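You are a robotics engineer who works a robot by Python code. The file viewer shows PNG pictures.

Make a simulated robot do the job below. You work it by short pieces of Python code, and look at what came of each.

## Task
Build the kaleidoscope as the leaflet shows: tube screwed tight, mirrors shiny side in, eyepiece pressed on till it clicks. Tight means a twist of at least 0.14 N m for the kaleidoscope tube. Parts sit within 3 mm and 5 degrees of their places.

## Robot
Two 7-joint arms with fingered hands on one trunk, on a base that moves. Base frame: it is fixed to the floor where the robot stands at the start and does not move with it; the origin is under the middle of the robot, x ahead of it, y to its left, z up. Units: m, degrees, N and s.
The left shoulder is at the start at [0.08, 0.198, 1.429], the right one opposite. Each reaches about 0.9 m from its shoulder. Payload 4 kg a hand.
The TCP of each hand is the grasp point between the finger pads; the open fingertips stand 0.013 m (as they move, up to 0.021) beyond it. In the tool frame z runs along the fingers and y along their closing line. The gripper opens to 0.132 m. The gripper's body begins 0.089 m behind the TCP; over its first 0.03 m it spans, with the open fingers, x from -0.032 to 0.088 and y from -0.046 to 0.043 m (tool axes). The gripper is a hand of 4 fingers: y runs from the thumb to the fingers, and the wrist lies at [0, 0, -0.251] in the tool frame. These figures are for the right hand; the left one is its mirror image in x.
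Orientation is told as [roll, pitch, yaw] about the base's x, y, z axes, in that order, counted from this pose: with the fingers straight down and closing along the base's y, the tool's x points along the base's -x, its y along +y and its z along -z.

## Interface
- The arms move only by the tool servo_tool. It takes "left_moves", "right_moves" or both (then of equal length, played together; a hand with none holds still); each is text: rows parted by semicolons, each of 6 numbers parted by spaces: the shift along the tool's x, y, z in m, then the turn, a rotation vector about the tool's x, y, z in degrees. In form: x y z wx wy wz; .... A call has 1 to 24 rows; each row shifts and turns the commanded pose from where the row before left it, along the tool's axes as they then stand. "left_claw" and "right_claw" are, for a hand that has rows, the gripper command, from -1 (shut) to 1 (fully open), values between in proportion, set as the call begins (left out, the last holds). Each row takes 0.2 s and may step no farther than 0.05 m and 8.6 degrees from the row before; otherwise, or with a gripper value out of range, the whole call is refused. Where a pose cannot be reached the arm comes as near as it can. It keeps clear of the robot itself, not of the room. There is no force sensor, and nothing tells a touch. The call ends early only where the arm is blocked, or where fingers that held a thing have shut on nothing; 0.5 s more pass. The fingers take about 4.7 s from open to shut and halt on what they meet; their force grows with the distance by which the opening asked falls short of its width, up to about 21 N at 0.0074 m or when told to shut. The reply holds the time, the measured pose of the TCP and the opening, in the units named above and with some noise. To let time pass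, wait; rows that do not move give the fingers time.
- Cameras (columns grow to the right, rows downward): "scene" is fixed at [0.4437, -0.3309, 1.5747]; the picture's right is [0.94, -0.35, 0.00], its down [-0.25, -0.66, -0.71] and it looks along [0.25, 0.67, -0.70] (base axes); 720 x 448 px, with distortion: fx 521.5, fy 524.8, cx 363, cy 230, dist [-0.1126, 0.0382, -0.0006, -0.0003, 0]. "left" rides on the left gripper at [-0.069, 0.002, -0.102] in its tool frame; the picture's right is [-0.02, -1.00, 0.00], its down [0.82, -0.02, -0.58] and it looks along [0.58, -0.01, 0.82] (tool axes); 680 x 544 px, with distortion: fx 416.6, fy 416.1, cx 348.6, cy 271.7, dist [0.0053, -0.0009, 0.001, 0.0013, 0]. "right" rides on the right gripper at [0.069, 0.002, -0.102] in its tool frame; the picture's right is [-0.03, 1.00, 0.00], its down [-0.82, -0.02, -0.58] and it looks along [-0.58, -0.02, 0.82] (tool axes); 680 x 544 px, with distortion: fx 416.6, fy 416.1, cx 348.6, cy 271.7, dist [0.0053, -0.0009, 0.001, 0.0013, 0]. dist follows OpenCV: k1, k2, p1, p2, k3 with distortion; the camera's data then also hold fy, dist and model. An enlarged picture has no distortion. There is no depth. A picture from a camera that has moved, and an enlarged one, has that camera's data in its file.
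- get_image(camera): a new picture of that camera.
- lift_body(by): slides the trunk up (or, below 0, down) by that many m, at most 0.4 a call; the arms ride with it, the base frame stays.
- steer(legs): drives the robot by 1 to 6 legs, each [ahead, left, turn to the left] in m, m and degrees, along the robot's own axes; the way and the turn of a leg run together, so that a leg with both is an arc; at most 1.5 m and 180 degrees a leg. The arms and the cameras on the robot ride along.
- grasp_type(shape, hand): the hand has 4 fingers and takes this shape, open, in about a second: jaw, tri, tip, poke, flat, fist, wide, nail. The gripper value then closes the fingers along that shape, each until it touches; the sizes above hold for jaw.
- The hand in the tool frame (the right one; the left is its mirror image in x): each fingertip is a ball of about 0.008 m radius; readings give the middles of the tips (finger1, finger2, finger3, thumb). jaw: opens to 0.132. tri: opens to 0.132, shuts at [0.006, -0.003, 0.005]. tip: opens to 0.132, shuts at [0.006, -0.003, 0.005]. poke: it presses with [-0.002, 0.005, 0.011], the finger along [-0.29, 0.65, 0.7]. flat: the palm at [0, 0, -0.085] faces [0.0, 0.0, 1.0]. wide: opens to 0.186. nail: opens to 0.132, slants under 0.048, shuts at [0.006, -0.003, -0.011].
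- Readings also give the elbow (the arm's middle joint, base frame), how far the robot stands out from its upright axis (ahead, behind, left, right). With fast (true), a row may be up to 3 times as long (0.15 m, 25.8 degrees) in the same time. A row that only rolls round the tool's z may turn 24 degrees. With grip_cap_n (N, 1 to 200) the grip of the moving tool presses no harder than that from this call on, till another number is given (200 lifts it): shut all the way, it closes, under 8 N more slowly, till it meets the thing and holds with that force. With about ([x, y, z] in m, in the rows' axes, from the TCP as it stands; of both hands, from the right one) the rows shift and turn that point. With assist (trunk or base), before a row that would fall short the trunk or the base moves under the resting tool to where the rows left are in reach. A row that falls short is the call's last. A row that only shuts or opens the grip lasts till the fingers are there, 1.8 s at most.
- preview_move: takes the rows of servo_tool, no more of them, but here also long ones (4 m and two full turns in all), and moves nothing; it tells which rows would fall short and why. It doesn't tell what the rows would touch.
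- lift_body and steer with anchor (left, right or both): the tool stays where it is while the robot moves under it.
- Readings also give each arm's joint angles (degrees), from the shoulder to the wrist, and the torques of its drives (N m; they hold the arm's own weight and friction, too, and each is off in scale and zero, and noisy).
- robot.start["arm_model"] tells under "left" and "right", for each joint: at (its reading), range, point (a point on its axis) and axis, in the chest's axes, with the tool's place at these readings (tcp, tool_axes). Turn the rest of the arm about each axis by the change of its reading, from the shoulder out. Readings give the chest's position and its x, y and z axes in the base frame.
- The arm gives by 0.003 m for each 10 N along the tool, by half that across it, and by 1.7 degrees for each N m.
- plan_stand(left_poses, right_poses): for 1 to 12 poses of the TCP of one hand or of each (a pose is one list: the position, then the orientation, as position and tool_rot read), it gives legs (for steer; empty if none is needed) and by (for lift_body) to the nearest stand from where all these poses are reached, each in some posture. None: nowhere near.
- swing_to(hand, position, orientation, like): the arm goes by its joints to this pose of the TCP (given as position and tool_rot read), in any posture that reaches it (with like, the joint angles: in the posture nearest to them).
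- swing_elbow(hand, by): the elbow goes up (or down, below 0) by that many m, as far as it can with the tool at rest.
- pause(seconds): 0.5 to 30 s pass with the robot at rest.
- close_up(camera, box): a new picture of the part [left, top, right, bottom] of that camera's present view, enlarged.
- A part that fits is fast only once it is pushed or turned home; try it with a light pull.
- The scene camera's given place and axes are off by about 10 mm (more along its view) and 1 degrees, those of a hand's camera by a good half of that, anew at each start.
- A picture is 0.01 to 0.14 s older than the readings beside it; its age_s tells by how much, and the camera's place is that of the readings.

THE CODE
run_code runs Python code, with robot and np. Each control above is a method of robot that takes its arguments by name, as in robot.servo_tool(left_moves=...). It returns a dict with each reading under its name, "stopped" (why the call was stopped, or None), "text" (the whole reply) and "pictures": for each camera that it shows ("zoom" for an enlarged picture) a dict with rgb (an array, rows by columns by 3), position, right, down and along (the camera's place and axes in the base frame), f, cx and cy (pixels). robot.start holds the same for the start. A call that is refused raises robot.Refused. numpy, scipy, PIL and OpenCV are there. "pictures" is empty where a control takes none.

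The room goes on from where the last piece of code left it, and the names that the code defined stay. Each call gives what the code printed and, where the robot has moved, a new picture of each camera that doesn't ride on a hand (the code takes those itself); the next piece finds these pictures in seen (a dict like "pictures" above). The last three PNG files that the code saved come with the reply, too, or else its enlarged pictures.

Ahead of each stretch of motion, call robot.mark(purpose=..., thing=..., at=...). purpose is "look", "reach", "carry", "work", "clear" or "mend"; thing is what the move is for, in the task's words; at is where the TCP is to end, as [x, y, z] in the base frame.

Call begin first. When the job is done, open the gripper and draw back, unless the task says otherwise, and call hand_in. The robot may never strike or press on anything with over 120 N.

Request:
begin()

```text
The code runs in /workdir/runs/start0.
clock: 0.0
left_position: [0.3542, 0.2893, 1.0138]
left_tool_rot: [0.1, -0.2, 0.0]
left_grip_width: 0.1319
left_shape: jaw
left_fingertips: [[-0.0184, 0.0741, 0.0046], [0.0173, 0.0741, 0.0054], [0.0182, -0.0741, 0.0052], [-0.0183, -0.0737, 0.004]]
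left_joint angles: [19.7, -38.5, 66.8, 85.6, 63.9, -152.1, 134.0]
left_joint torques: [1.02, 4.93, 10.33, 6.12, 0.02, -0.06, 0.12]
left_elbow: [0.0853, 0.1988, 1.1674]
right_position: [0.3857, 0.0035, 1.0127]
right_tool_rot: [0.1, -0.1, 0.0]
right_grip_width: 0.132
right_shape: jaw
right_fingertips: [[0.0186, 0.0745, 0.005], [-0.0181, 0.074, 0.0048], [-0.0175, -0.0743, 0.0053], [0.0176, -0.0744, 0.0045]]
right_joint angles: [-33.9, -15.1, 53.9, 77.1, 110.9, 158.2, 54.9]
right_joint torques: [0.68, 7.52, 12.22, 7.39, 0.0, 0.04, -0.08]
right_elbow: [0.1549, -0.1497, 1.1583]
trunk travel left (down, up): [-0.838, 0.002]
robot x, y, heading: [0.0026, 0.0014, 0.0]
stands out: [0.448, 0.277, 0.372, 0.313]
chest position: [-0.0109, -0.0122, 1.4301]
chest axes: [[1.0, -0.0001, 0.0077], [0.0, 1.0, 0.0083], [-0.0077, -0.0083, 0.9999]]
at 0 s; pictures: scene
```

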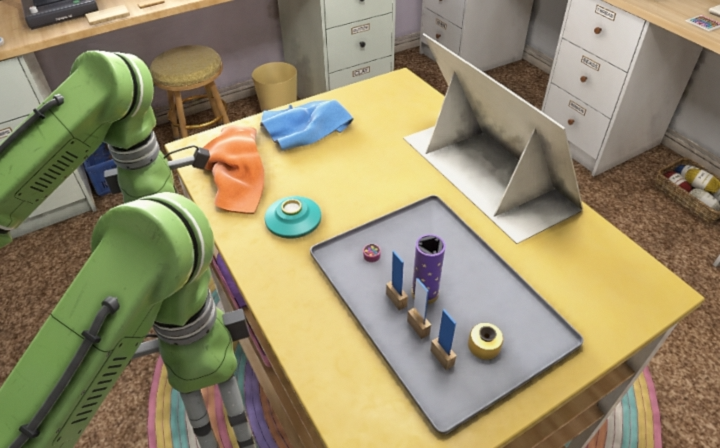

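```python
from PIL import Image
import json
def sv(p,name):
    Image.fromarray(np.asarray(p['rgb']).astype(np.uint8)).save(name)
print(robot.start.keys())
print(robot.start['arm_model'])
for c in ['left','right']:
    r=robot.get_image(camera=c); p=r['pictures'][c]; sv(p,c+'.png'); print({k:v for k,v in p.items() if k!='rgb'})
r=robot.close_up(camera='scene',box=[340,210,540,390]); sv(r['pictures']['zoom'],'z.png'); print({k:v for k,v in r['pictures']['zoom'].items() if k!='rgb'})
print(r['text'])
```

```text
dict_keys(['stopped', 'text', 'clock', 'left_position', 'left_tool_rot', 'left_grip_width', 'left_shape', 'left_fingertips', 'left_joint angles', 'left_joint torques', 'left_elbow', 'right_position', 'right_tool_rot', 'right_grip_width', 'right_shape', 'right_fingertips', 'right_joint angles', 'right_joint torques', 'right_elbow', 'trunk travel left (down, up)', 'robot x, y, heading', 'stands out', 'chest position', 'chest axes', 'pictures', 'arm_model'])
{'left': {'at': [19.69, -38.48, 66.81, 85.65, 63.88, -152.13, 134.01], 'range': [[-107.0, 107.0], [-66.0, 124.0], [-26.0, 95.0], [2.0, 147.0], [-164.0, 164.0], [-164.0, 164.0], [-172.0, 172.0]], 'point': [[0.0917, 0.2102, 0.0966], [0.091, 0.2094, -0.0035], [-0.0084, 0.1731, -0.1339], [0.0955, 0.2095, -0.2657], [0.1933, 0.2446, -0.26], [0.3724, 0.3091, -0.1776], [0.3715, 0.3081, -0.2476]], 'axis': [[0.0077, 0.0083, 0.9999], [0.3369, -0.9415, 0.0052], [0.3369, -0.9415, 0.0052], [0.3369, -0.9415, 0.0052], [-0.8634, -0.3112, -0.3972], [-0.5954, -0.6151, 0.5168], [0.0127, 0.0146, 0.9998]], 'slides': [False, False, False, False, False, False, False], 'tcp': [0.3692, 0.3055, -0.4289], 'tool_axes': [[-0.9999, 0.0005, 0.0127], [0.0003, 0.9999, -0.0146], [-0.0127, -0.0146, -0.9998]]}, 'right': {'at': [-33.88, -15.08, 53.9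, 77.14, 110.92, 158.18, 54.88], 'range': [[-107.0, 107.0], [-66.0, 124.0], [-26.0, 95.0], [2.0, 147.0], [-164.0, 164.0], [-164.0, 164.0], [-172.0, 172.0]], 'point': [[0.0917, -0.1848, 0.0999], [0.091, -0.1857, -0.0002], [0.0535, -0.2114, -0.1618], [0.1633, -0.1379, -0.2716], [0.2494, -0.0801, -0.2623], [0.405, 0.0246, -0.1736], [0.404, 0.0235, -0.2436]], 'axis': [[-0.0077, -0.0083, -0.9999], [0.5574, -0.8302, 0.0026], [0.5574, -0.8302, 0.0026], [0.5574, -0.8302, 0.0026], [0.7498, 0.5048, 0.4278], [0.491, 0.7005, -0.5179], [-0.0139, -0.0154, -0.9998]], 'slides': [False, False, False, False, False, False, False], 'tcp': [0.4015, 0.0207, -0.4249], 'tool_axes': [[-0.9999, 0.0001, 0.0139], [-0.0001, 0.9999, -0.0154], [-0.0139, -0.0154, -0.9998]]}}
{'position': array([0.4235, 0.2904, 1.1151]), 'right': array([ 0.0252, -0.9997, -0.0026]), 'down': array([-0.8177, -0.0221,  0.5753]), 'along': array([-0.5752, -0.0123, -0.818 ]), 'f': 416.6, 'cx': 348.6, 'cy': 271.7, 'fy': 416.1, 'dist': array([ 0.0053, -0.0009,  0.001 ,  0.0013,  0.    ]), 'model': 'radial', 'age_s': 0.023}
{'position': array([0.3171, 0.0061, 1.1153]), 'right': array([0.0252, 0.9997, 0.0016]), 'down': array([ 0.8161, -0.0214,  0.5775]), 'along': array([ 0.5773, -0.0132, -0.8164]), 'f': 416.6, 'cx': 348.6, 'cy': 271.7, 'fy': 416.1, 'dist': array([ 0.0053, -0.0009,  0.001 ,  0.0013,  0.    ]), 'model': 'radial', 'age_s': 0.017}
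{'position': array([ 0.4437, -0.3309,  1.5747]), 'right': array([ 0.9359, -0.3523,  0.    ]), 'down': array([-0.2469, -0.6559, -0.7133]), 'along': array([ 0.2513,  0.6675, -0.7009]), 'f': 1282.3, 'cx': 165.7, 'cy': 49.4, 'age_s': 0.031}
2.46 times; it has an f, cx and cy of its own
at 0 s; pictures: left.png, right.png, z.png
```

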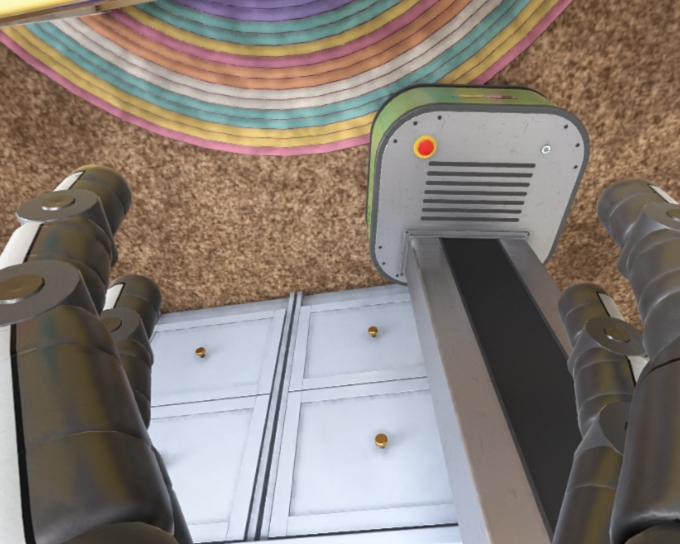

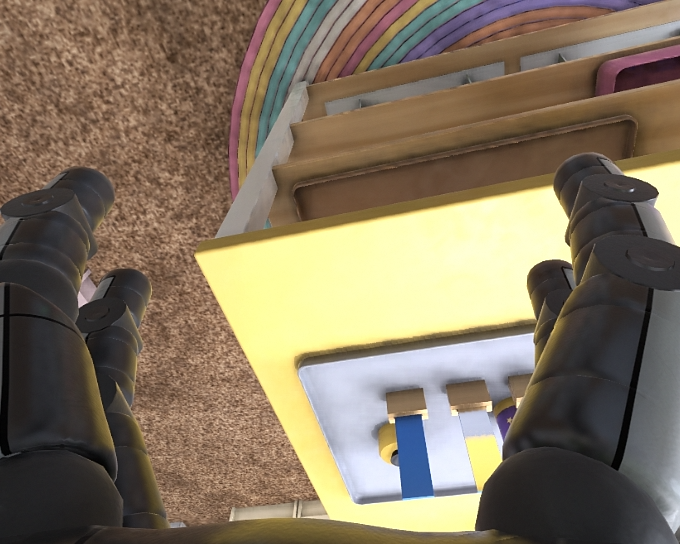

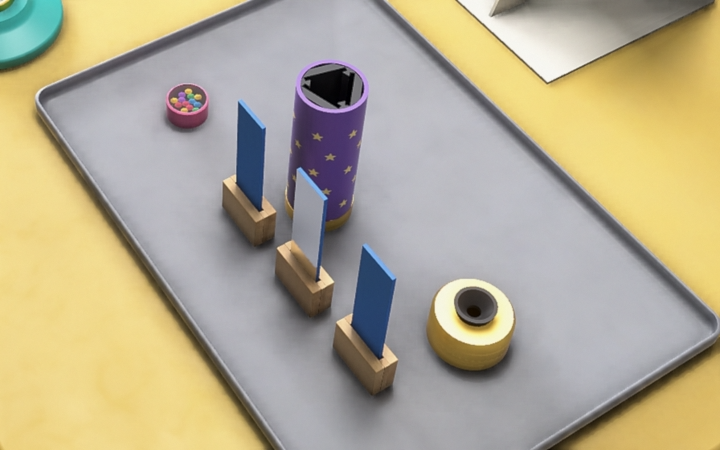

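```python
def zoom(cam,box,name):
    r=robot.close_up(camera=cam,box=box); p=r['pictures']['zoom']; sv(p,name); return p
Z1=zoom('scene',[380,20,620,250],'z1.png')
Z2=zoom('scene',[243,180,343,250],'z2.png')
Z3=zoom('scene',[360,225,480,310],'z3.png')
```

```text
at 0 s; pictures: z1.png, z2.png, z3.png
```

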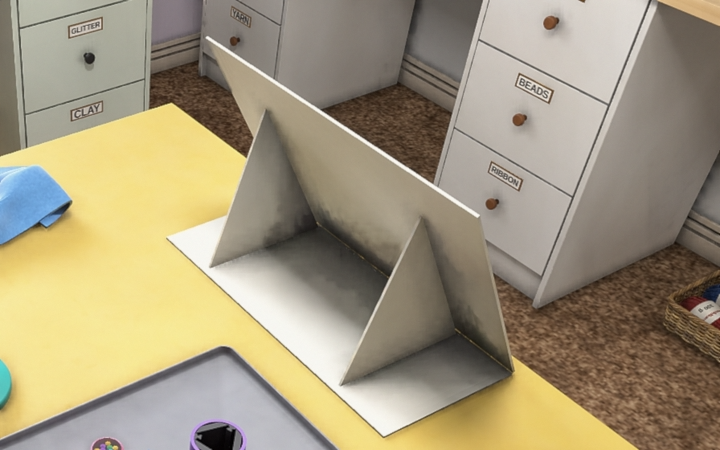

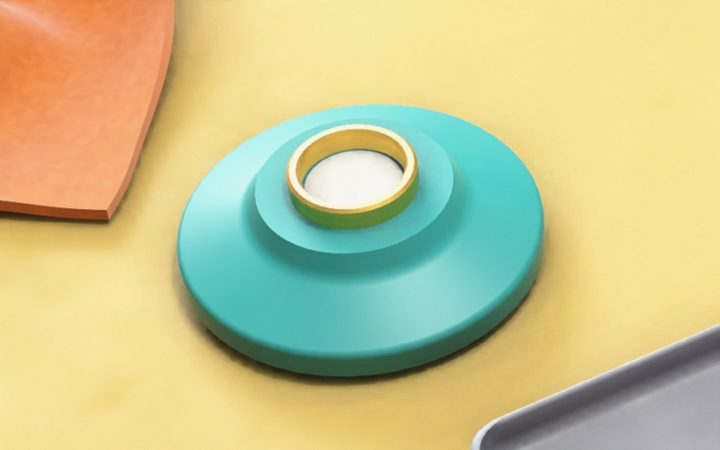

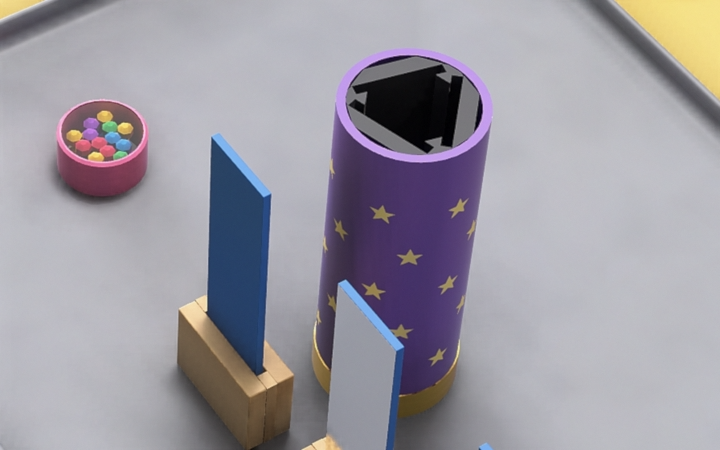

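```python
import cv2
from scipy.spatial.transform import Rotation as Rot
np.set_printoptions(precision=4,suppress=True,linewidth=150)
def ray(p,u,v):
    fx=p['f']; fy=p.get('fy',fx)
    if 'dist' in p and p['dist'] is not None:
        K=np.array([[fx,0,p['cx']],[0,fy,p['cy']],[0,0,1.]])
        x,y=cv2.undistortPoints(np.array([[[u,v]]],float),K,np.array(p['dist'],float))[0,0]
    else: x,y=(u-p['cx'])/fx,(v-p['cy'])/fy
    d=x*np.array(p['right'])+y*np.array(p['down'])+np.array(p['along'])
    return np.array(p['position'],float),d/np.linalg.norm(d)
def onz(p,u,v,z):
    o,d=ray(p,u,v); return o+d*(z-o[2])/d[2]
def tri(*obs):
    A=np.zeros((3,3));b=np.zeros(3);rs=[ray(*o) for o in obs]
    for o,d in rs:
        M=np.eye(3)-np.outer(d,d);A+=M;b+=M@o
    X=np.linalg.solve(A,b)
    return X,[float(np.linalg.norm(np.cross(X-o,d))) for o,d in rs]
def proj(p,X):
    X=np.atleast_2d(X)-np.array(p['position'])
    c=np.stack([X@np.array(p['right']),X@np.array(p['down']),X@np.array(p['along'])],1)
    x,y=c[:,0]/c[:,2],c[:,1]/c[:,2]
    if 'dist' in p:
        k1,k2,p1,p2,k3=p['dist'];r2=x*x+y*y;g=1+k1*r2+k2*r2*r2
        x,y=x*g+2*p1*x*y+p2*(r2+2*x*x),y*g+p1*(r2+2*y*y)+2*p2*x*y
    return np.stack([p['f']*x+p['cx'],p.get('fy',p['f'])*y+p['cy']],1)
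S0=robot.get_image(camera='scene')['pictures']['scene']
R0=robot.get_image(camera='right')['pictures']['right']
print(tri((S0,441,434),(R0,299,362)))
ZA=zoom('right',[360,360,540,504],'z1.png')
ZB=zoom('scene',[400,285,520,375],'z2.png')
Image.fromarray(S0['rgb']).resize((1440,896),Image.LANCZOS).save('z3.png')
```

```text
(array([ 0.676 , -0.0543,  0.7904]), [0.005940881762021779, 0.005940881762021993])
at 0 s; pictures: z1.png, z2.png, z3.png
```

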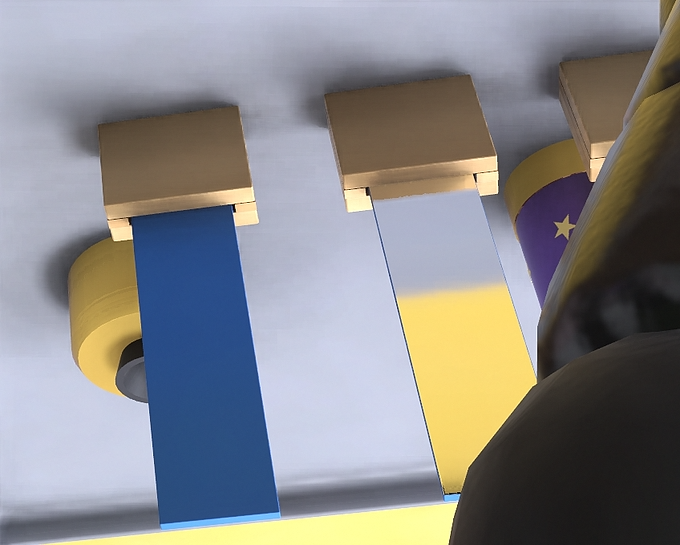

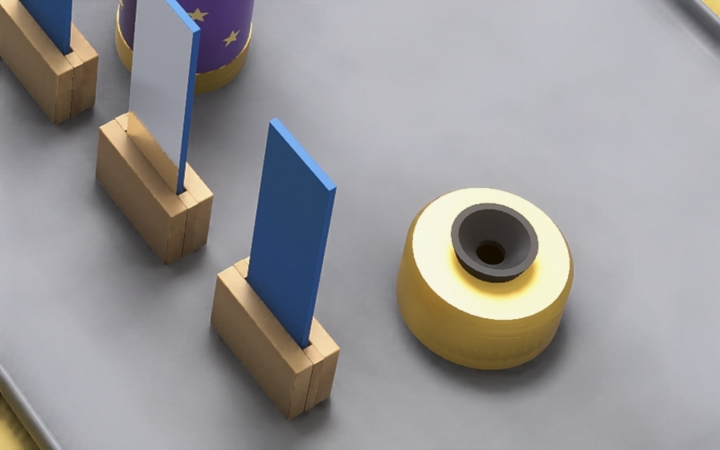

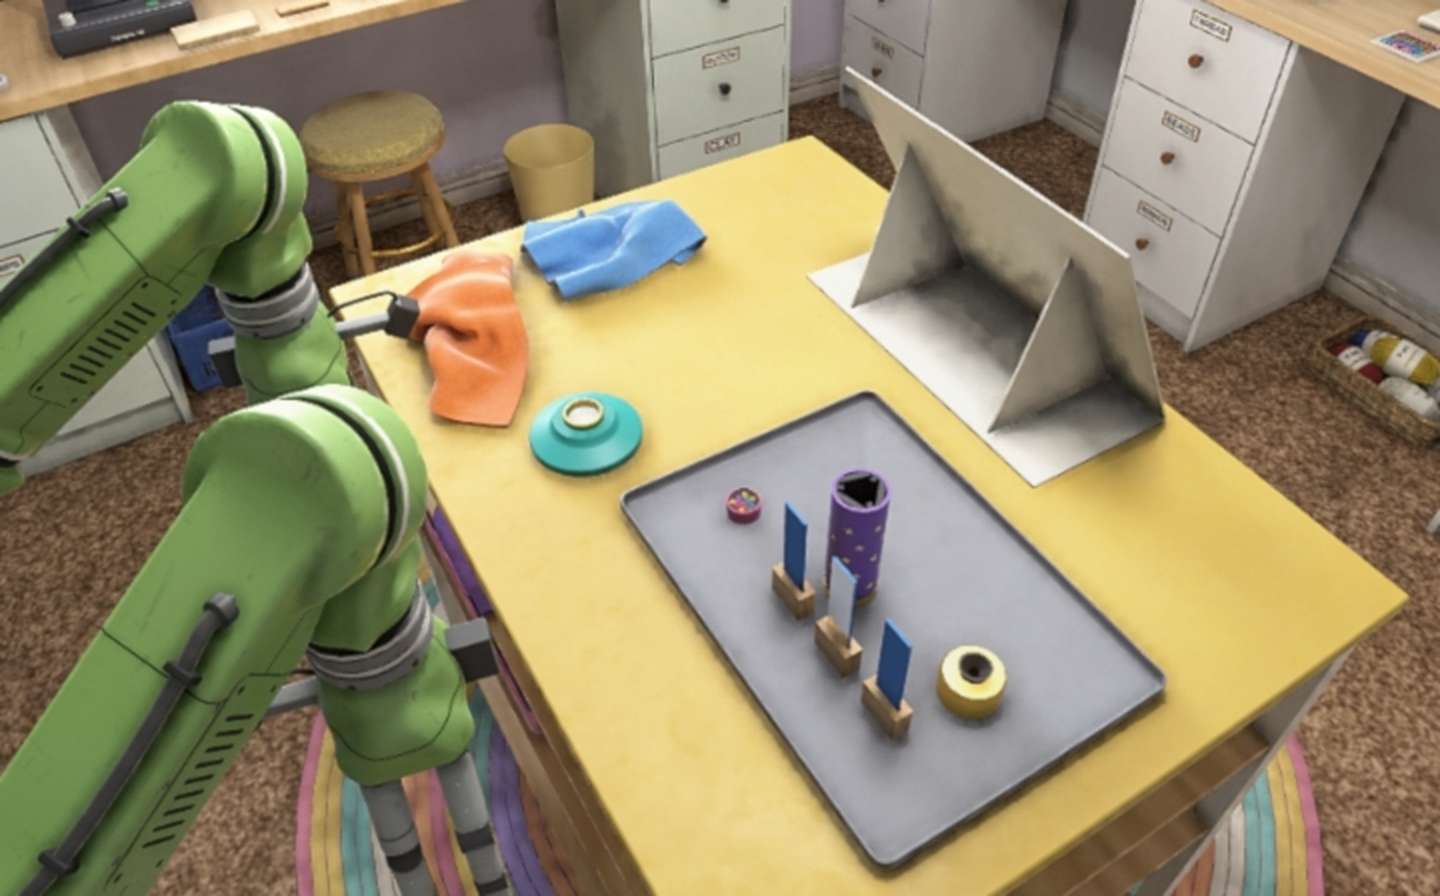

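```python
print('m3 top near',tri((ZA,160,524),(ZB,330,191)))
print('m3 top far',tri((ZA,279,513),(ZB,270,122)))
print('holder bottom near',tri((ZA,99,124),(ZB,290,420)))
print('holder top near',tri((ZA,104,206),(ZB,295,374)))
print('holder top far',tri((ZA,251,187),(ZB,216,275)))
for z in (0.78,0.8):
  print(z)
  for n,(u,v) in dict(tabFL=(330,288),tabBL=(810,137),tabBR=(1408,597),trayA=(620,497),trayB=(870,390),trayC=(1168,685),trayD=(885,868),standFL=(808,275),standFR=(1034,485),standBR=(1165,420),base=(586,437),bead=(743,512),tube=(850,590),eye=(972,692),m1=(793,602),m2=(838,660),m3=(887,722)).items():
    print(n,onz(S0,u/2,v/2,z))
```

```text
m3 top near (array([0.7395, 0.0528, 0.9114]), [0.005129258238936195, 0.005129258238936216])
m3 top far (array([0.7343, 0.0833, 0.9115]), [0.005075976934377408, 0.0050759769343772495])
holder bottom near (array([0.7375, 0.0464, 0.7853]), [0.005476596761634394, 0.005476596761634511])
holder top near (array([0.7348, 0.0454, 0.8182]), [0.005394958954551453, 0.005394958954551588])
holder top far (array([0.7277, 0.0902, 0.8174]), [0.0055169028597667, 0.005516902859766681])
0.78
tabFL [0.3489 0.9162 0.78  ]
tabBL [1.1145 1.0674 0.78  ]
tabBR [1.2987 0.0032 0.78  ]
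trayA [0.605  0.4136 0.78  ]
trayB [0.9271 0.4752 0.78  ]
trayC [1.0031 0.0119 0.78  ]
trayD [ 0.6852 -0.0462  0.78  ]
standFL [0.9538 0.7142 0.78  ]
standFR [1.0242 0.274  0.78  ]
standBR [1.2261 0.3084 0.78  ]
base [0.5955 0.5149 0.78  ]
bead [0.7182 0.3483 0.78  ]
tube [0.7781 0.2166 0.78  ]
eye [0.8311 0.0723 0.78  ]
m1 [0.7208 0.2228 0.78  ]
m2 [0.7331 0.147  0.78  ]
m3 [0.7459 0.0725 0.78  ]
0.8
tabFL [0.3513 0.8848 0.8   ]
tabBL [1.0976 1.0322 0.8   ]
tabBR [ 1.2772 -0.0052  0.8   ]
trayA [0.6009 0.3948 0.8   ]
trayB [0.915  0.4549 0.8   ]
trayC [0.989  0.0032 0.8   ]
trayD [ 0.6791 -0.0533  0.8   ]
standFL [0.941  0.6879 0.8   ]
standFR [1.0096 0.2588 0.8   ]
standBR [1.2064 0.2923 0.8   ]
base [0.5916 0.4936 0.8   ]
bead [0.7113 0.3312 0.8   ]
tube [0.7697 0.2028 0.8   ]
eye [0.8214 0.0622 0.8   ]
m1 [0.7138 0.2089 0.8   ]
m2 [0.7259 0.135  0.8   ]
m3 [0.7383 0.0624 0.8   ]
at 0 s; pictures: none, as the robot has not moved
```

```python
a=onz(S0,1034/2,485/2,0.783); b=onz(S0,1165/2,420/2,0.783); c=onz(S0,808/2,275/2,0.783)
e=(c-a)/np.linalg.norm(c-a); print('stand dir',e,np.degrees(np.arctan2(-e[0],e[1])),np.linalg.norm(c-a))
def onplane(p,u,v,P,n):
    o,d=ray(p,u,v); return o+d*((P-o)@n)/(d@n)
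t=onplane(Z1,480,215,a,e); t2=onplane(Z1,208,38,c,e); bb=onplane(Z1,514,372,a,e)
print(t,t2,bb, np.degrees(np.arctan2(np.linalg.norm((t-bb)[:2]),(t-bb)[2])))
L0=robot.get_image(camera='left')['pictures']['left']
for z in (0.25,0.3,0.35):
    print(z,[onz(L0,u,v,z) for u,v in [(475,103),(380,150),(587,150),(370,260)]])
print('table corner',onz(R0,196,252,0.78),onz(R0,556,184,0.78),onz(R0,325,512,0.78))
print('floor',[onz(R0,u,v,0) for u,v in [(85,288),(230,508),(320,500),(0,0),(0,160),(300,82),(160,520)]])
print('scene floor',[onz(S0,u/2,v/2,0) for u,v in [(1188,350),(1320,290),(1310,370),(1430,450),(1435,525),(1440,890),(1045,120),(1345,660)]])
print('left floor',[onz(L0,u,v,0) for u,v in [(160,315),(400,285),(680,180)]])
zoom('right',[0,200,200,360],'z1.png');zoom('right',[130,400,330,544],'z2.png');
```

```text
stand dir [-0.1579  0.9875  0.    ] 9.085346156178236 0.44409088597773105
[1.0639 0.2784 1.0578] [0.9908 0.7165 1.0585] [1.2199 0.3034 0.7879] 30.352385329915556
0.25 [array([0.2292, 0.0388, 0.25  ]), array([0.1305, 0.2193, 0.25  ]), array([ 0.1414, -0.214 ,  0.25  ]), array([-0.1477,  0.2251,  0.25  ])]
0.3 [array([0.2404, 0.0533, 0.3   ]), array([0.1475, 0.2234, 0.3   ]), array([ 0.1577, -0.1848,  0.3   ]), array([-0.1147,  0.2288,  0.3   ])]
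0.35 [array([0.2517, 0.0679, 0.35  ]), array([0.1644, 0.2275, 0.35  ]), array([ 0.174 , -0.1557,  0.35  ]), array([-0.0817,  0.2326,  0.35  ])]
table corner [ 0.5273 -0.1443  0.78  ] [0.4666 0.1805 0.78  ] [ 1.0414 -0.051   0.78  ]
floor [array([ 1.1489, -0.9013,  0.    ]), array([ 2.6669, -0.6991,  0.    ]), array([ 2.594 , -0.2028,  0.    ]), array([ 0.3387, -0.7742,  0.    ]), array([ 0.703 , -0.9616,  0.    ]), array([ 0.5258, -0.1182,  0.    ]), array([ 2.7916, -1.1192,  0.    ])]
scene floor [array([2.2139, 1.1267, 0.    ]), array([2.7378, 1.2118, 0.    ]), array([2.4587, 0.9563, 0.    ]), array([2.5243, 0.6316, 0.    ]), array([2.3476, 0.4546, 0.    ]), array([ 1.7292, -0.1393,  0.    ]), array([2.5629, 2.2924, 0.    ]), array([1.9041, 0.2647, 0.    ])]
left floor [array([-0.5656,  0.9358,  0.    ]), array([-0.4104,  0.1004,  0.    ]), array([-0.0187, -0.6497,  0.    ])]
at 0 s; pictures: z1.png, z2.png
```

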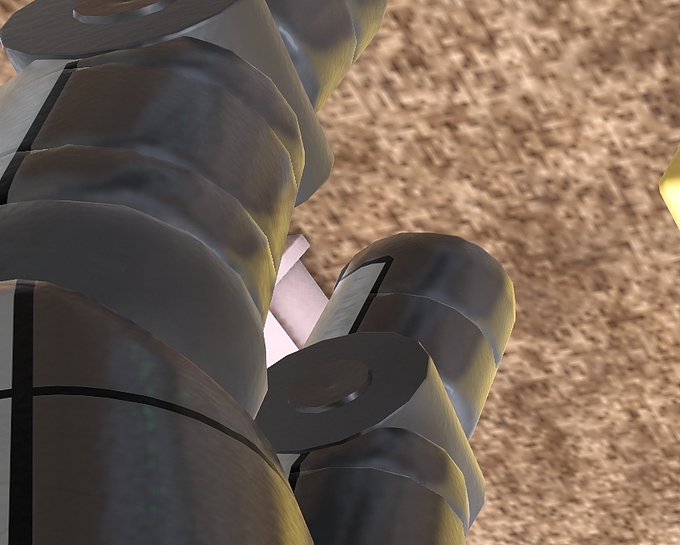

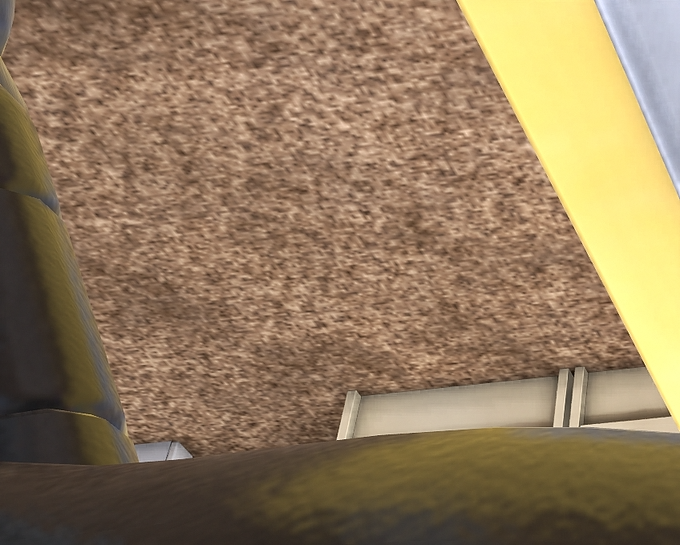

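```python
from scipy.optimize import least_squares
RD=np.diag([-1.,1,-1])
def rpy2R(r): return Rot.from_euler('xyz',r,degrees=True).as_matrix()@RD
def R2rpy(R): return Rot.from_matrix(R@RD.T).as_euler('xyz',degrees=True)
AM=robot.start['arm_model']
def fk(h,q,pts=False):
    m=AM[h];R=np.eye(3);t=np.zeros(3);P=[]
    for i in range(7):
        a=np.array(m['axis'][i]);a=a/np.linalg.norm(a);p=np.array(m['point'][i])
        P.append(R@p+t)
        Ri=Rot.from_rotvec(a*np.radians(q[i]-m['at'][i])).as_matrix()
        t=R@(p-Ri@p)+t;R=R@Ri
    out=(R@np.array(m['tcp'])+t,R@np.array(m['tool_axes']).T)
    return out+(np.array(P),) if pts else out
def ik(h,p,R,chest,q0):
    cp,cR=chest; pl=cR.T@(np.array(p)-cp); Rl=cR.T@R; rg=np.array(AM[h]['range'])
    q0=np.clip(q0,rg[:,0]+1,rg[:,1]-1)
    def f(q):
        a,B=fk(h,q); return np.r_[(a-pl)*1000,Rot.from_matrix(B@Rl.T).as_rotvec()*200,(q-q0)*0.003]
    s=least_squares(f,q0,bounds=(rg[:,0],rg[:,1]))
    return s.x,np.linalg.norm(s.fun[:6])
def state():
    return robot.get_image(camera='scene')
r=state(); print(r.keys()); print(r['text'])
print(onz(L0,470,85,0.03),onz(L0,470,85,0.1))
TH=10.4
def Rz(a): return Rot.from_euler('z',a,degrees=True).as_matrix()
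def Ry(a): return Rot.from_euler('y',a,degrees=True).as_matrix()
def Rx(a): return Rot.from_euler('x',a,degrees=True).as_matrix()
for v in (0.2,0.27):
  for dz in (0,-0.12):
    c=Rz(TH)@np.array([0.2-0.0135,v-0.0136,1.43+dz]); ch=(c,Rz(TH)@np.array(robot.start['chest axes']).T)
    print(v,dz)
    for h,n,p in [('right','base',[0.596,0.51,0.92]),('right','basehi',[0.596,0.51,1.08]),('right','eye',[0.83,0.07,0.8]),('right','bead',[0.718,0.345,0.79]),('left','bead',[0.718,0.345,0.79]),('right','tube',[0.778,0.215,0.88])]:
        q,e=ik(h,p,rpy2R([0,0,TH]),ch,np.array(AM[h]['at'])); print(' ',h,n,q.round(0),round(e,1))
```

```text
dict_keys(['stopped', 'text', 'taken', 'pictures'])
taken
[ 0.2207 -0.0048  0.03  ] [0.2338 0.0142 0.1   ]
0.2 0
  right base [-44.  39.  11.  38. 146. 107. 101.] 0.0
  right basehi [-44.  36.  27.  49. 121. 147.  75.] 0.0
  right eye [  8.  55. -12.  19. 161.  68.  63.] 18.6
  right bead [-23.  54. -12.  19. 161.  69.  94.] 8.9
  left bead [-21.  53. -12.  19.  19. -70. 130.] 4.1
  right tube [ -8.  31.  14.  41. 148. 103.  65.] 0.0
0.2 -0.12
  right base [-44.  35.  24.  48. 128. 137.  83.] 0.0
  right basehi [-44.  40.  51.  27. 106. 164.  60.] 0.0
  right eye [  8.  37.  14.  38. 146. 107.  47.] 0.0
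  right bead [-23.  29.  17.  44. 144. 111.  77.] 0.0
  left bead [ -21.   24.   25.   41.   36. -111.  147.] 0.0
  right tube [ -8.  25.  30.  51. 131. 133.  49.] 0.0
0.27 0
  right base [-39.  23.  22.  51. 141. 117.  90.] 0.0
  right basehi [-39.  21.  42.  54. 111. 158.  60.] 0.0
  right eye [ 15.  55. -12.  19. 162.  67.  56.] 27.1
  right bead [-16.  41.  -1.  27. 158.  79.  83.] 0.0
  left bead [-28.  54. -12.  19.  18. -67. 136.] 20.6
  right tube [ -0.  29.  16.  42. 147. 104.  57.] 0.0
0.27 -0.12
  right base [-39.  21.  34.  57. 120. 148.  69.] 0.0
  right basehi [-39.  24.  75.  18. 106. 164.  55.] 0.0
  right eye [ 15.  44.   8.  33. 148. 103.  43.] 0.0
  right bead [-16.  21.  23.  50. 142. 115.  68.] 0.0
  left bead [ -28.   35.   16.   35.   33. -104.  150.] 0.0
  right tube [ -0.  23.  31.  51. 131. 133.  41.] 0.0
at 0 s; pictures: none, as the robot has not moved
```

```python
tgt=Rz(TH)@np.array([0.205,0.22,0]); d=tgt[:2]-np.array([0.0026,0.0014]); th=np.radians(TH)
M=np.array([[np.sin(th),-(1-np.cos(th))],[1-np.cos(th),np.sin(th)]])/th
leg=np.linalg.solve(M,d); print(tgt,leg)
robot.mark(purpose='look',thing='leaflet',at=[0.46,0.60,1.01])
ST=robot.steer(legs=[[float(leg[0]),float(leg[1]),TH]])
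print(ST['text'])
R1=robot.get_image(camera='right')['pictures']['right'];sv(R1,'right.png')
L1=robot.get_image(camera='left')['pictures']['left'];sv(L1,'left.png')
```

```text
[0.1619 0.2534 0.    ] [0.1818 0.2368]
clock: 2.7
left_position: [0.446, 0.6071, 1.0117]
left_tool_rot: [0.0, -0.2, 10.9]
left_grip_width: 0.1319
left_shape: jaw
left_fingertips: [[-0.0184, 0.0741, 0.0046], [0.0173, 0.0741, 0.0054], [0.0182, -0.0741, 0.0052], [-0.0183, -0.0737, 0.004]]
left_joint angles: [17.4, -37.2, 66.8, 84.0, 62.9, -151.8, 135.7]
left_joint torques: [1.44, 4.82, 10.58, 6.77, 0.1, 0.0, 0.04]
left_elbow: [0.2064, 0.4697, 1.1691]
right_position: [0.5323, 0.3324, 1.0136]
right_tool_rot: [-0.1, -0.1, 10.8]
right_grip_width: 0.132
right_shape: jaw
right_fingertips: [[0.0186, 0.0745, 0.005], [-0.0181, 0.074, 0.0048], [-0.0175, -0.0743, 0.0053], [0.0176, -0.0744, 0.0045]]
right_joint angles: [-31.8, -14.0, 52.7, 76.9, 112.5, 157.2, 54.0]
right_joint torques: [0.45, 7.27, 12.31, 7.74, -0.07, 0.07, -0.03]
right_elbow: [0.3368, 0.1372, 1.1566]
trunk travel left (down, up): [-0.838, 0.002]
robot x, y, heading: [0.1562, 0.2558, 10.9]
stands out: [0.448, 0.279, 0.375, 0.296]
chest position: [0.1311, 0.252, 1.4316]
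chest axes: [[0.9819, 0.1887, 0.0163], [-0.1887, 0.982, -0.002], [-0.0164, -0.0011, 0.9999]]
at 3 s; pictures: scene, right.png, left.png
```

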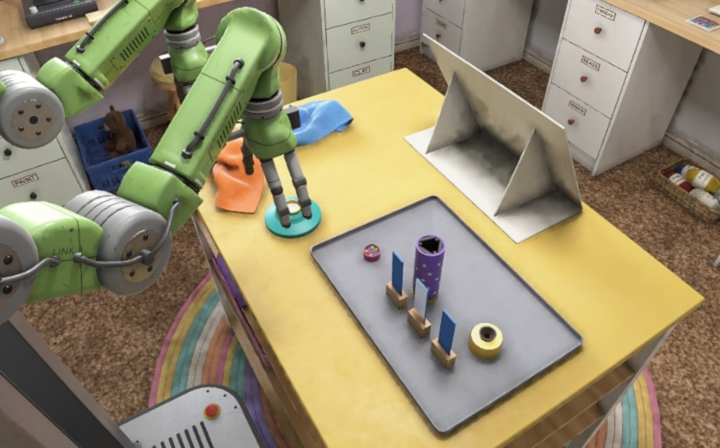

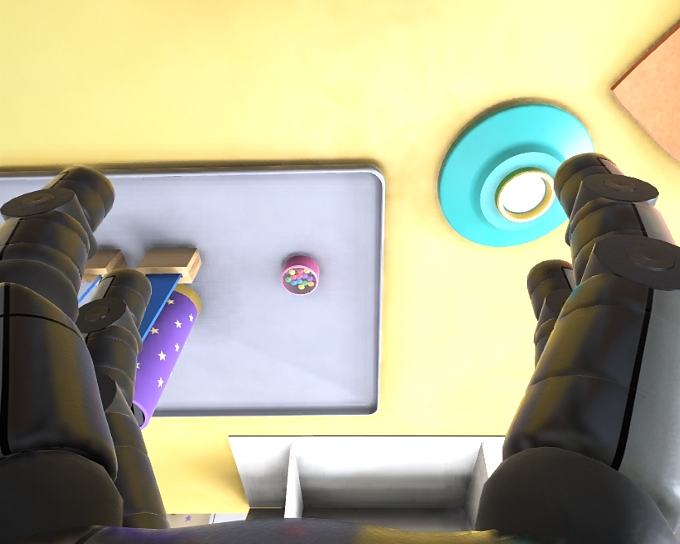

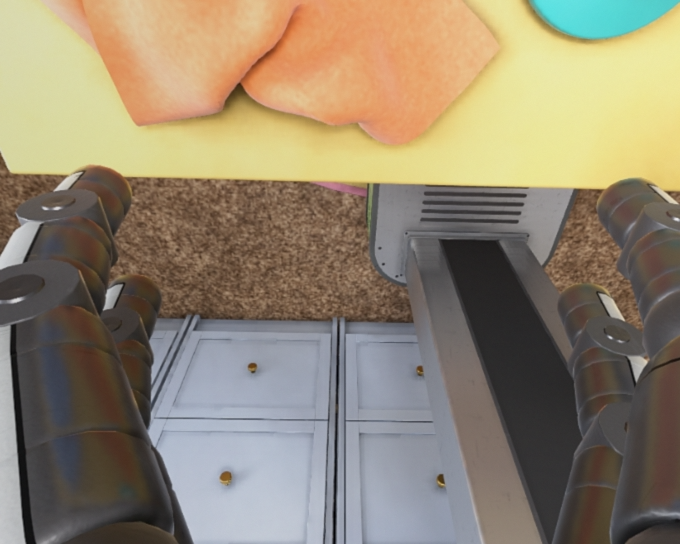

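```python
import pickle
PICS={}
def pose(h,st=None):
    st=st or ST; return np.array(st[h+'_position'],float),rpy2R(st[h+'_tool_rot'])
def snap(key,cam,box=None,name=None):
    p=robot.close_up(camera=cam,box=[int(b) for b in box])['pictures']['zoom'] if box is not None else robot.get_image(camera=cam)['pictures'][cam]
    p=dict(p);p['cam']=cam;PICS[key]=p
    if name: sv(p,name)
    return p
for k,p,c in [('S0',S0,'scene'),('R0',R0,'right'),('ZA',ZA,'right'),('ZB',ZB,'scene'),('Z1',Z1,'scene'),('Z2',Z2,'scene'),('Z3',Z3,'scene'),('R1',R1,'right'),('L1',L1,'left')]:
    p=dict(p);p['cam']=c;PICS[k]=p
snap('R1bead','right',[245,230,358,320],'z1.png');snap('R1base','right',[425,95,620,251],'z2.png');snap('R1m','right',[60,235,310,435],'z3.png')
def chest(st=None):
    st=st or ST; return np.array(st['chest position']),np.array(st['chest axes']).T
def mkrows(p0,R0_,wps,step=0.04,ang=8.0):
    # wps: list of (p,R[,n]); straight pieces
    poses=[];p,R=p0,R0_
    for w in wps:
        p1,R1_=np.array(w[0],float),w[1]; rv=Rot.from_matrix(R1_@R.T).as_rotvec()
        n=max(1,int(np.ceil(np.linalg.norm(p1-p)/step-1e-6)),int(np.ceil(np.degrees(np.linalg.norm(rv))/ang-1e-6)))
        if len(w)>2: n=w[2]
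        for i in range(1,n+1): poses.append((p+(p1-p)*i/n,Rot.from_rotvec(rv*i/n).as_matrix()@R))
        p,R=p1,R1_
    return poses
def rowtext(p,R,poses):
    out=[]
    for p1,R1_ in poses:
        d=R.T@(p1-p);w=np.degrees(Rot.from_matrix(R.T@R1_).as_rotvec())
        out.append(' '.join('%.5f'%x for x in d)+' '+' '.join('%.3f'%x for x in w));p,R=p1,R1_
    return '; '.join(out)
def simq(h,poses,ch=None,q=None):
    q=np.array(ST[h+'_joint angles'],float) if q is None else q;ch=ch or chest();out=[]
    for p,R in poses:
        q,e=ik(h,p,R,ch,q);out.append((q.round(0),round(e,1)))
    return out
cp,cR=chest(); sh=cp+cR@np.array(AM['left']['point'][1]); print(sh)
LC=np.array([1.105,0.51,0.923]); LN=Rz(9.1)@np.array([0.863,0,0.505])
for el in (5,12,20):
  for tilt in (45,55,62):
    Rl=Rz(10)@Ry(-tilt)@RD; w=sh+Rz(8)@np.array([np.cos(np.radians(el)),0,np.sin(np.radians(el))])*0.625
    p=w+Rl@np.array([0,0,0.251]); cam=p+Rl@np.array([-0.069,0,-0.102]); al=Rl@np.array([0.58,0,0.82]); d=LC-cam
    print(el,tilt,p,'graze',np.degrees(np.arcsin(-d@LN/np.linalg.norm(d))).round(1),'dist',np.linalg.norm(d).round(2),'off',np.degrees(np.arccos(al@d/np.linalg.norm(d)/np.linalg.norm(al))).round(1),simq('left',mkrows(*pose('left'),[(p,Rl)],0.1,20))[-1])
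```

```text
[0.181  0.4748 1.4292]
5 45 [0.9723 0.5923 1.3062] graze 14.4 dist 0.53 off 12.6 (array([ -3.,  70.,  13.,  30.,  21., -82., 115.]), np.float64(0.0))
5 55 [1.     0.5972 1.3397] graze 15.9 dist 0.56 off 12.2 (array([ -3.,  70.,  12.,  31.,  17., -70., 111.]), np.float64(0.0))
5 62 [1.0158 0.5999 1.3658] graze 16.6 dist 0.58 off 17.0 (array([ -3.,  71.,  12.,  32.,  14., -62., 109.]), np.float64(0.0))
12 45 [0.9612 0.5907 1.3816] graze 15.4 dist 0.61 off 11.0 (array([ -3.,  77.,  15.,  29.,  25., -90., 118.]), np.float64(0.0))
12 55 [0.9889 0.5956 1.4151] graze 16.7 dist 0.63 off 11.5 (array([ -3.,  77.,  14.,  30.,  20., -78., 114.]), np.float64(0.0))
12 62 [1.0046 0.5984 1.4413] graze 17.3 dist 0.65 off 16.8 (array([ -3.,  77.,  13.,  30.,  17., -70., 111.]), np.float64(0.0))
20 45 [0.9374 0.5874 1.4654] graze 15.3 dist 0.69 off 10.1 (array([  -3.,   85.,   16.,   27.,   29., -100.,  122.]), np.float64(0.0))
20 55 [0.9651 0.5922 1.499 ] graze 16.4 dist 0.72 off 10.4 (array([ -3.,  85.,  15.,  28.,  23., -87., 117.]), np.float64(0.0))
20 62 [0.9808 0.595  1.5251] graze 17.0 dist 0.74 off 15.9 (array([ -3.,  85.,  15.,  29.,  20., -79., 114.]), np.float64(0.0))
at 3 s; pictures: z1.png, z2.png, z3.png
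```

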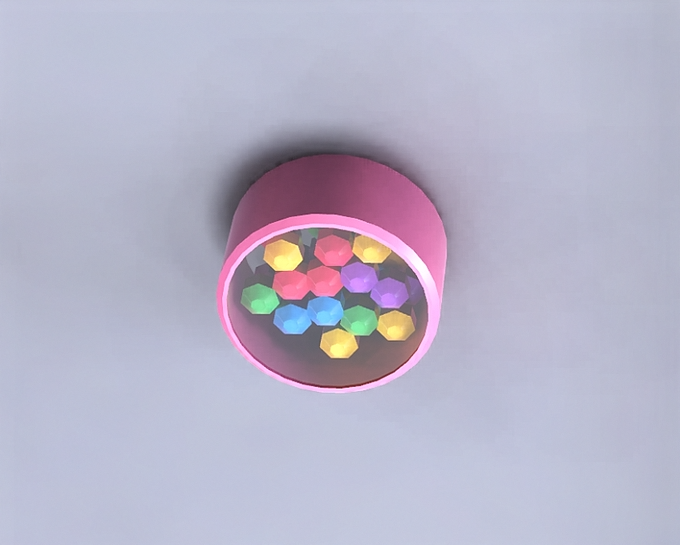

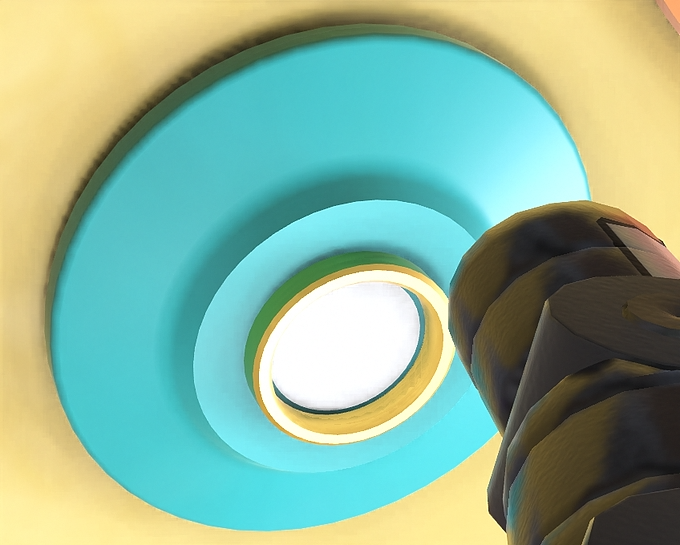

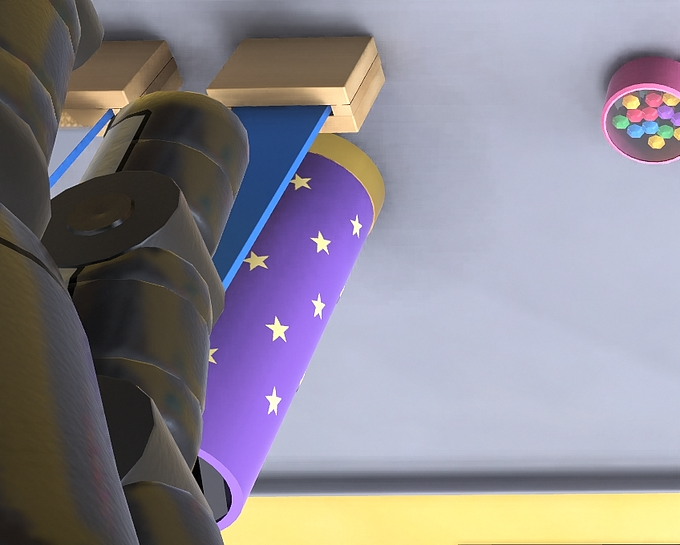

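```python
CMD={h:pose(h) for h in ('left','right')}
def brief(st=None,hs=('left','right')):
    st=st or ST
    print('t',st['clock'],'stopped',st['stopped'])
    for h in hs: print(h,st[h+'_position'],st[h+'_tool_rot'],'w',st[h+'_grip_width'],'q',st[h+'_joint angles'],'tau',st[h+'_joint torques'])
def go(left=None,right=None,lc=None,rc=None,quiet=False,**kw):
    global ST
    n=max(len(left or []),len(right or []));a={}
    for h,ps,c in (('left',left,lc),('right',right,rc)):
        if ps:
            ps=list(ps)+[ps[-1]]*(n-len(ps)); a[h+'_moves']=rowtext(*CMD[h],ps)
            if c is not None: a[h+'_claw']=float(c)
    ST=robot.servo_tool(**a,**kw)
    for h,ps in (('left',left),('right',right)):
        if ps:
            CMD[h]=ps[-1] if not ST['stopped'] else pose(h)
    if not quiet or ST['stopped']: brief(hs=[h for h,ps in (('left',left),('right',right)) if ps])
    if ST['stopped']: print(ST['text'])
    return ST
Rl=Rz(10)@Ry(-60)@RD
ps=mkrows(*CMD['left'],[([1.016,0.595,1.39],Rl)],0.048,8)
print(len(ps)); print(robot.preview_move(left_moves=rowtext(*CMD['left'],ps))['text'])
robot.mark(purpose='look',thing='leaflet',at=[1.016,0.595,1.39])
go(left=ps); print(ST['text']); print(ST['pictures'].keys())
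snap('L2','left',None,'left.png');
```

```text
15
every row is in reach
left fingertips at the last pose, as now bent (base frame): [[1.02, 0.667, 1.403], [1.002, 0.664, 1.372], [1.028, 0.519, 1.372], [1.046, 0.522, 1.403]]
t 6.1 stopped None
left [1.0167, 0.5928, 1.3918] [0.2, -60.2, 9.8] w 0.1319 q [-2.2, 81.8, 6.1, 21.8, 14.2, -58.8, 107.3] tau [0.49, 22.74, 14.47, 7.71, -0.02, 0.9, 0.09]
clock: 6.1
left_position: [1.0167, 0.5928, 1.3918]
left_tool_rot: [0.2, -60.2, 9.8]
left_grip_width: 0.1319
left_shape: jaw
left_fingertips: [[-0.0184, 0.0741, 0.0046], [0.0173, 0.0741, 0.0054], [0.0182, -0.0741, 0.0052], [-0.0183, -0.0737, 0.004]]
left_joint angles: [-2.2, 81.8, 6.1, 21.8, 14.2, -58.8, 107.3]
left_joint torques: [0.49, 22.74, 14.47, 7.71, -0.02, 0.9, 0.09]
left_elbow: [0.528, 0.5142, 1.4348]
right_position: [0.5324, 0.33, 1.0152]
right_tool_rot: [0.0, -0.2, 10.8]
right_grip_width: 0.132
right_shape: jaw
right_fingertips: [[0.0186, 0.0745, 0.005], [-0.0181, 0.074, 0.0048], [-0.0175, -0.0743, 0.0053], [0.0176, -0.0744, 0.0045]]
right_joint angles: [-31.9, -13.6, 51.4, 78.3, 110.9, 158.9, 52.5]
right_joint torques: [0.75, 7.47, 12.27, 7.35, -0.08, 0.12, -0.11]
right_elbow: [0.3356, 0.1367, 1.1566]
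left joints allow a turn about the tool's z of: [280.0, -60.0]
trunk travel left (down, up): [-0.838, 0.002]
robot x, y, heading: [0.1561, 0.2557, 10.9]
stands out: [0.937, 0.279, 0.275, 0.298]
chest position: [0.1334, 0.2489, 1.431]
chest axes: [[0.9819, 0.1886, 0.0145], [-0.1887, 0.982, 0.0], [-0.0143, -0.0028, 0.9999]]
dict_keys([])
at 6 s; pictures: scene, left.png
```

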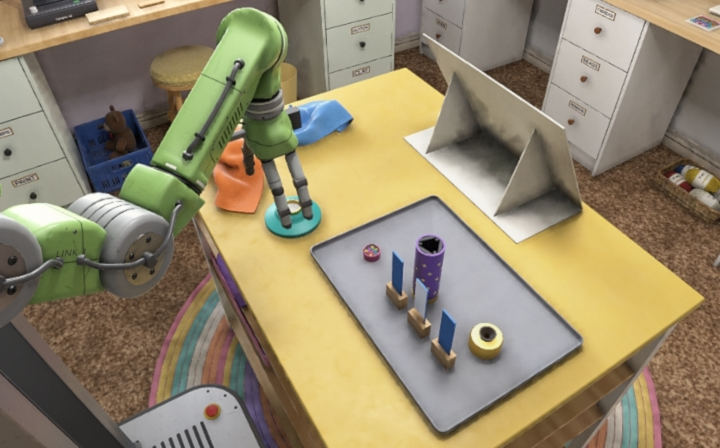

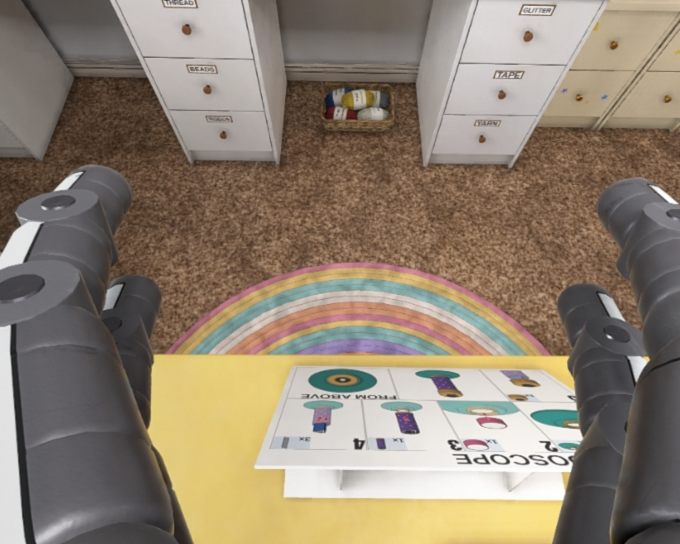

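```python
L2=PICS['L2']
tiles=[snap('L2t%d'%i,'left',[x,358,x+145,474]) for i,x in enumerate((248,358,468))]
P1=onz(L2,254,467,1.058);P2=onz(L2,570,469,1.058);P3=onz(L2,293,366,0.788)
ex=(P1-P2);ex/=np.linalg.norm(ex);ey=P3-P1;print(P1,P2,P3,np.linalg.norm(ey))
W,H=1400,1000
gx,gy=np.meshgrid(np.linspace(-0.45,0.005,W),np.linspace(-0.02,1.02,H))
X=(P1+gx[...,None]*ex+gy[...,None]*ey).reshape(-1,3);out=np.zeros((H,W,3),np.uint8)
for t in tiles:
    uv=proj(t,X).reshape(H,W,2).astype(np.float32);im=np.asarray(t['rgb'])
    m=(uv[...,0]>2)&(uv[...,0]<im.shape[1]-3)&(uv[...,1]>0)&(uv[...,1]<im.shape[0]-1)
    out[m]=cv2.remap(im,uv[...,0],uv[...,1],cv2.INTER_CUBIC)[m]
Image.fromarray(out).save('z1.png')
```

```text
[0.9467 0.6651 1.058 ] [1.0027 0.3657 1.058 ] [1.0989 0.6929 0.788 ] 0.31118293413623976
at 6 s; pictures: z1.png
```

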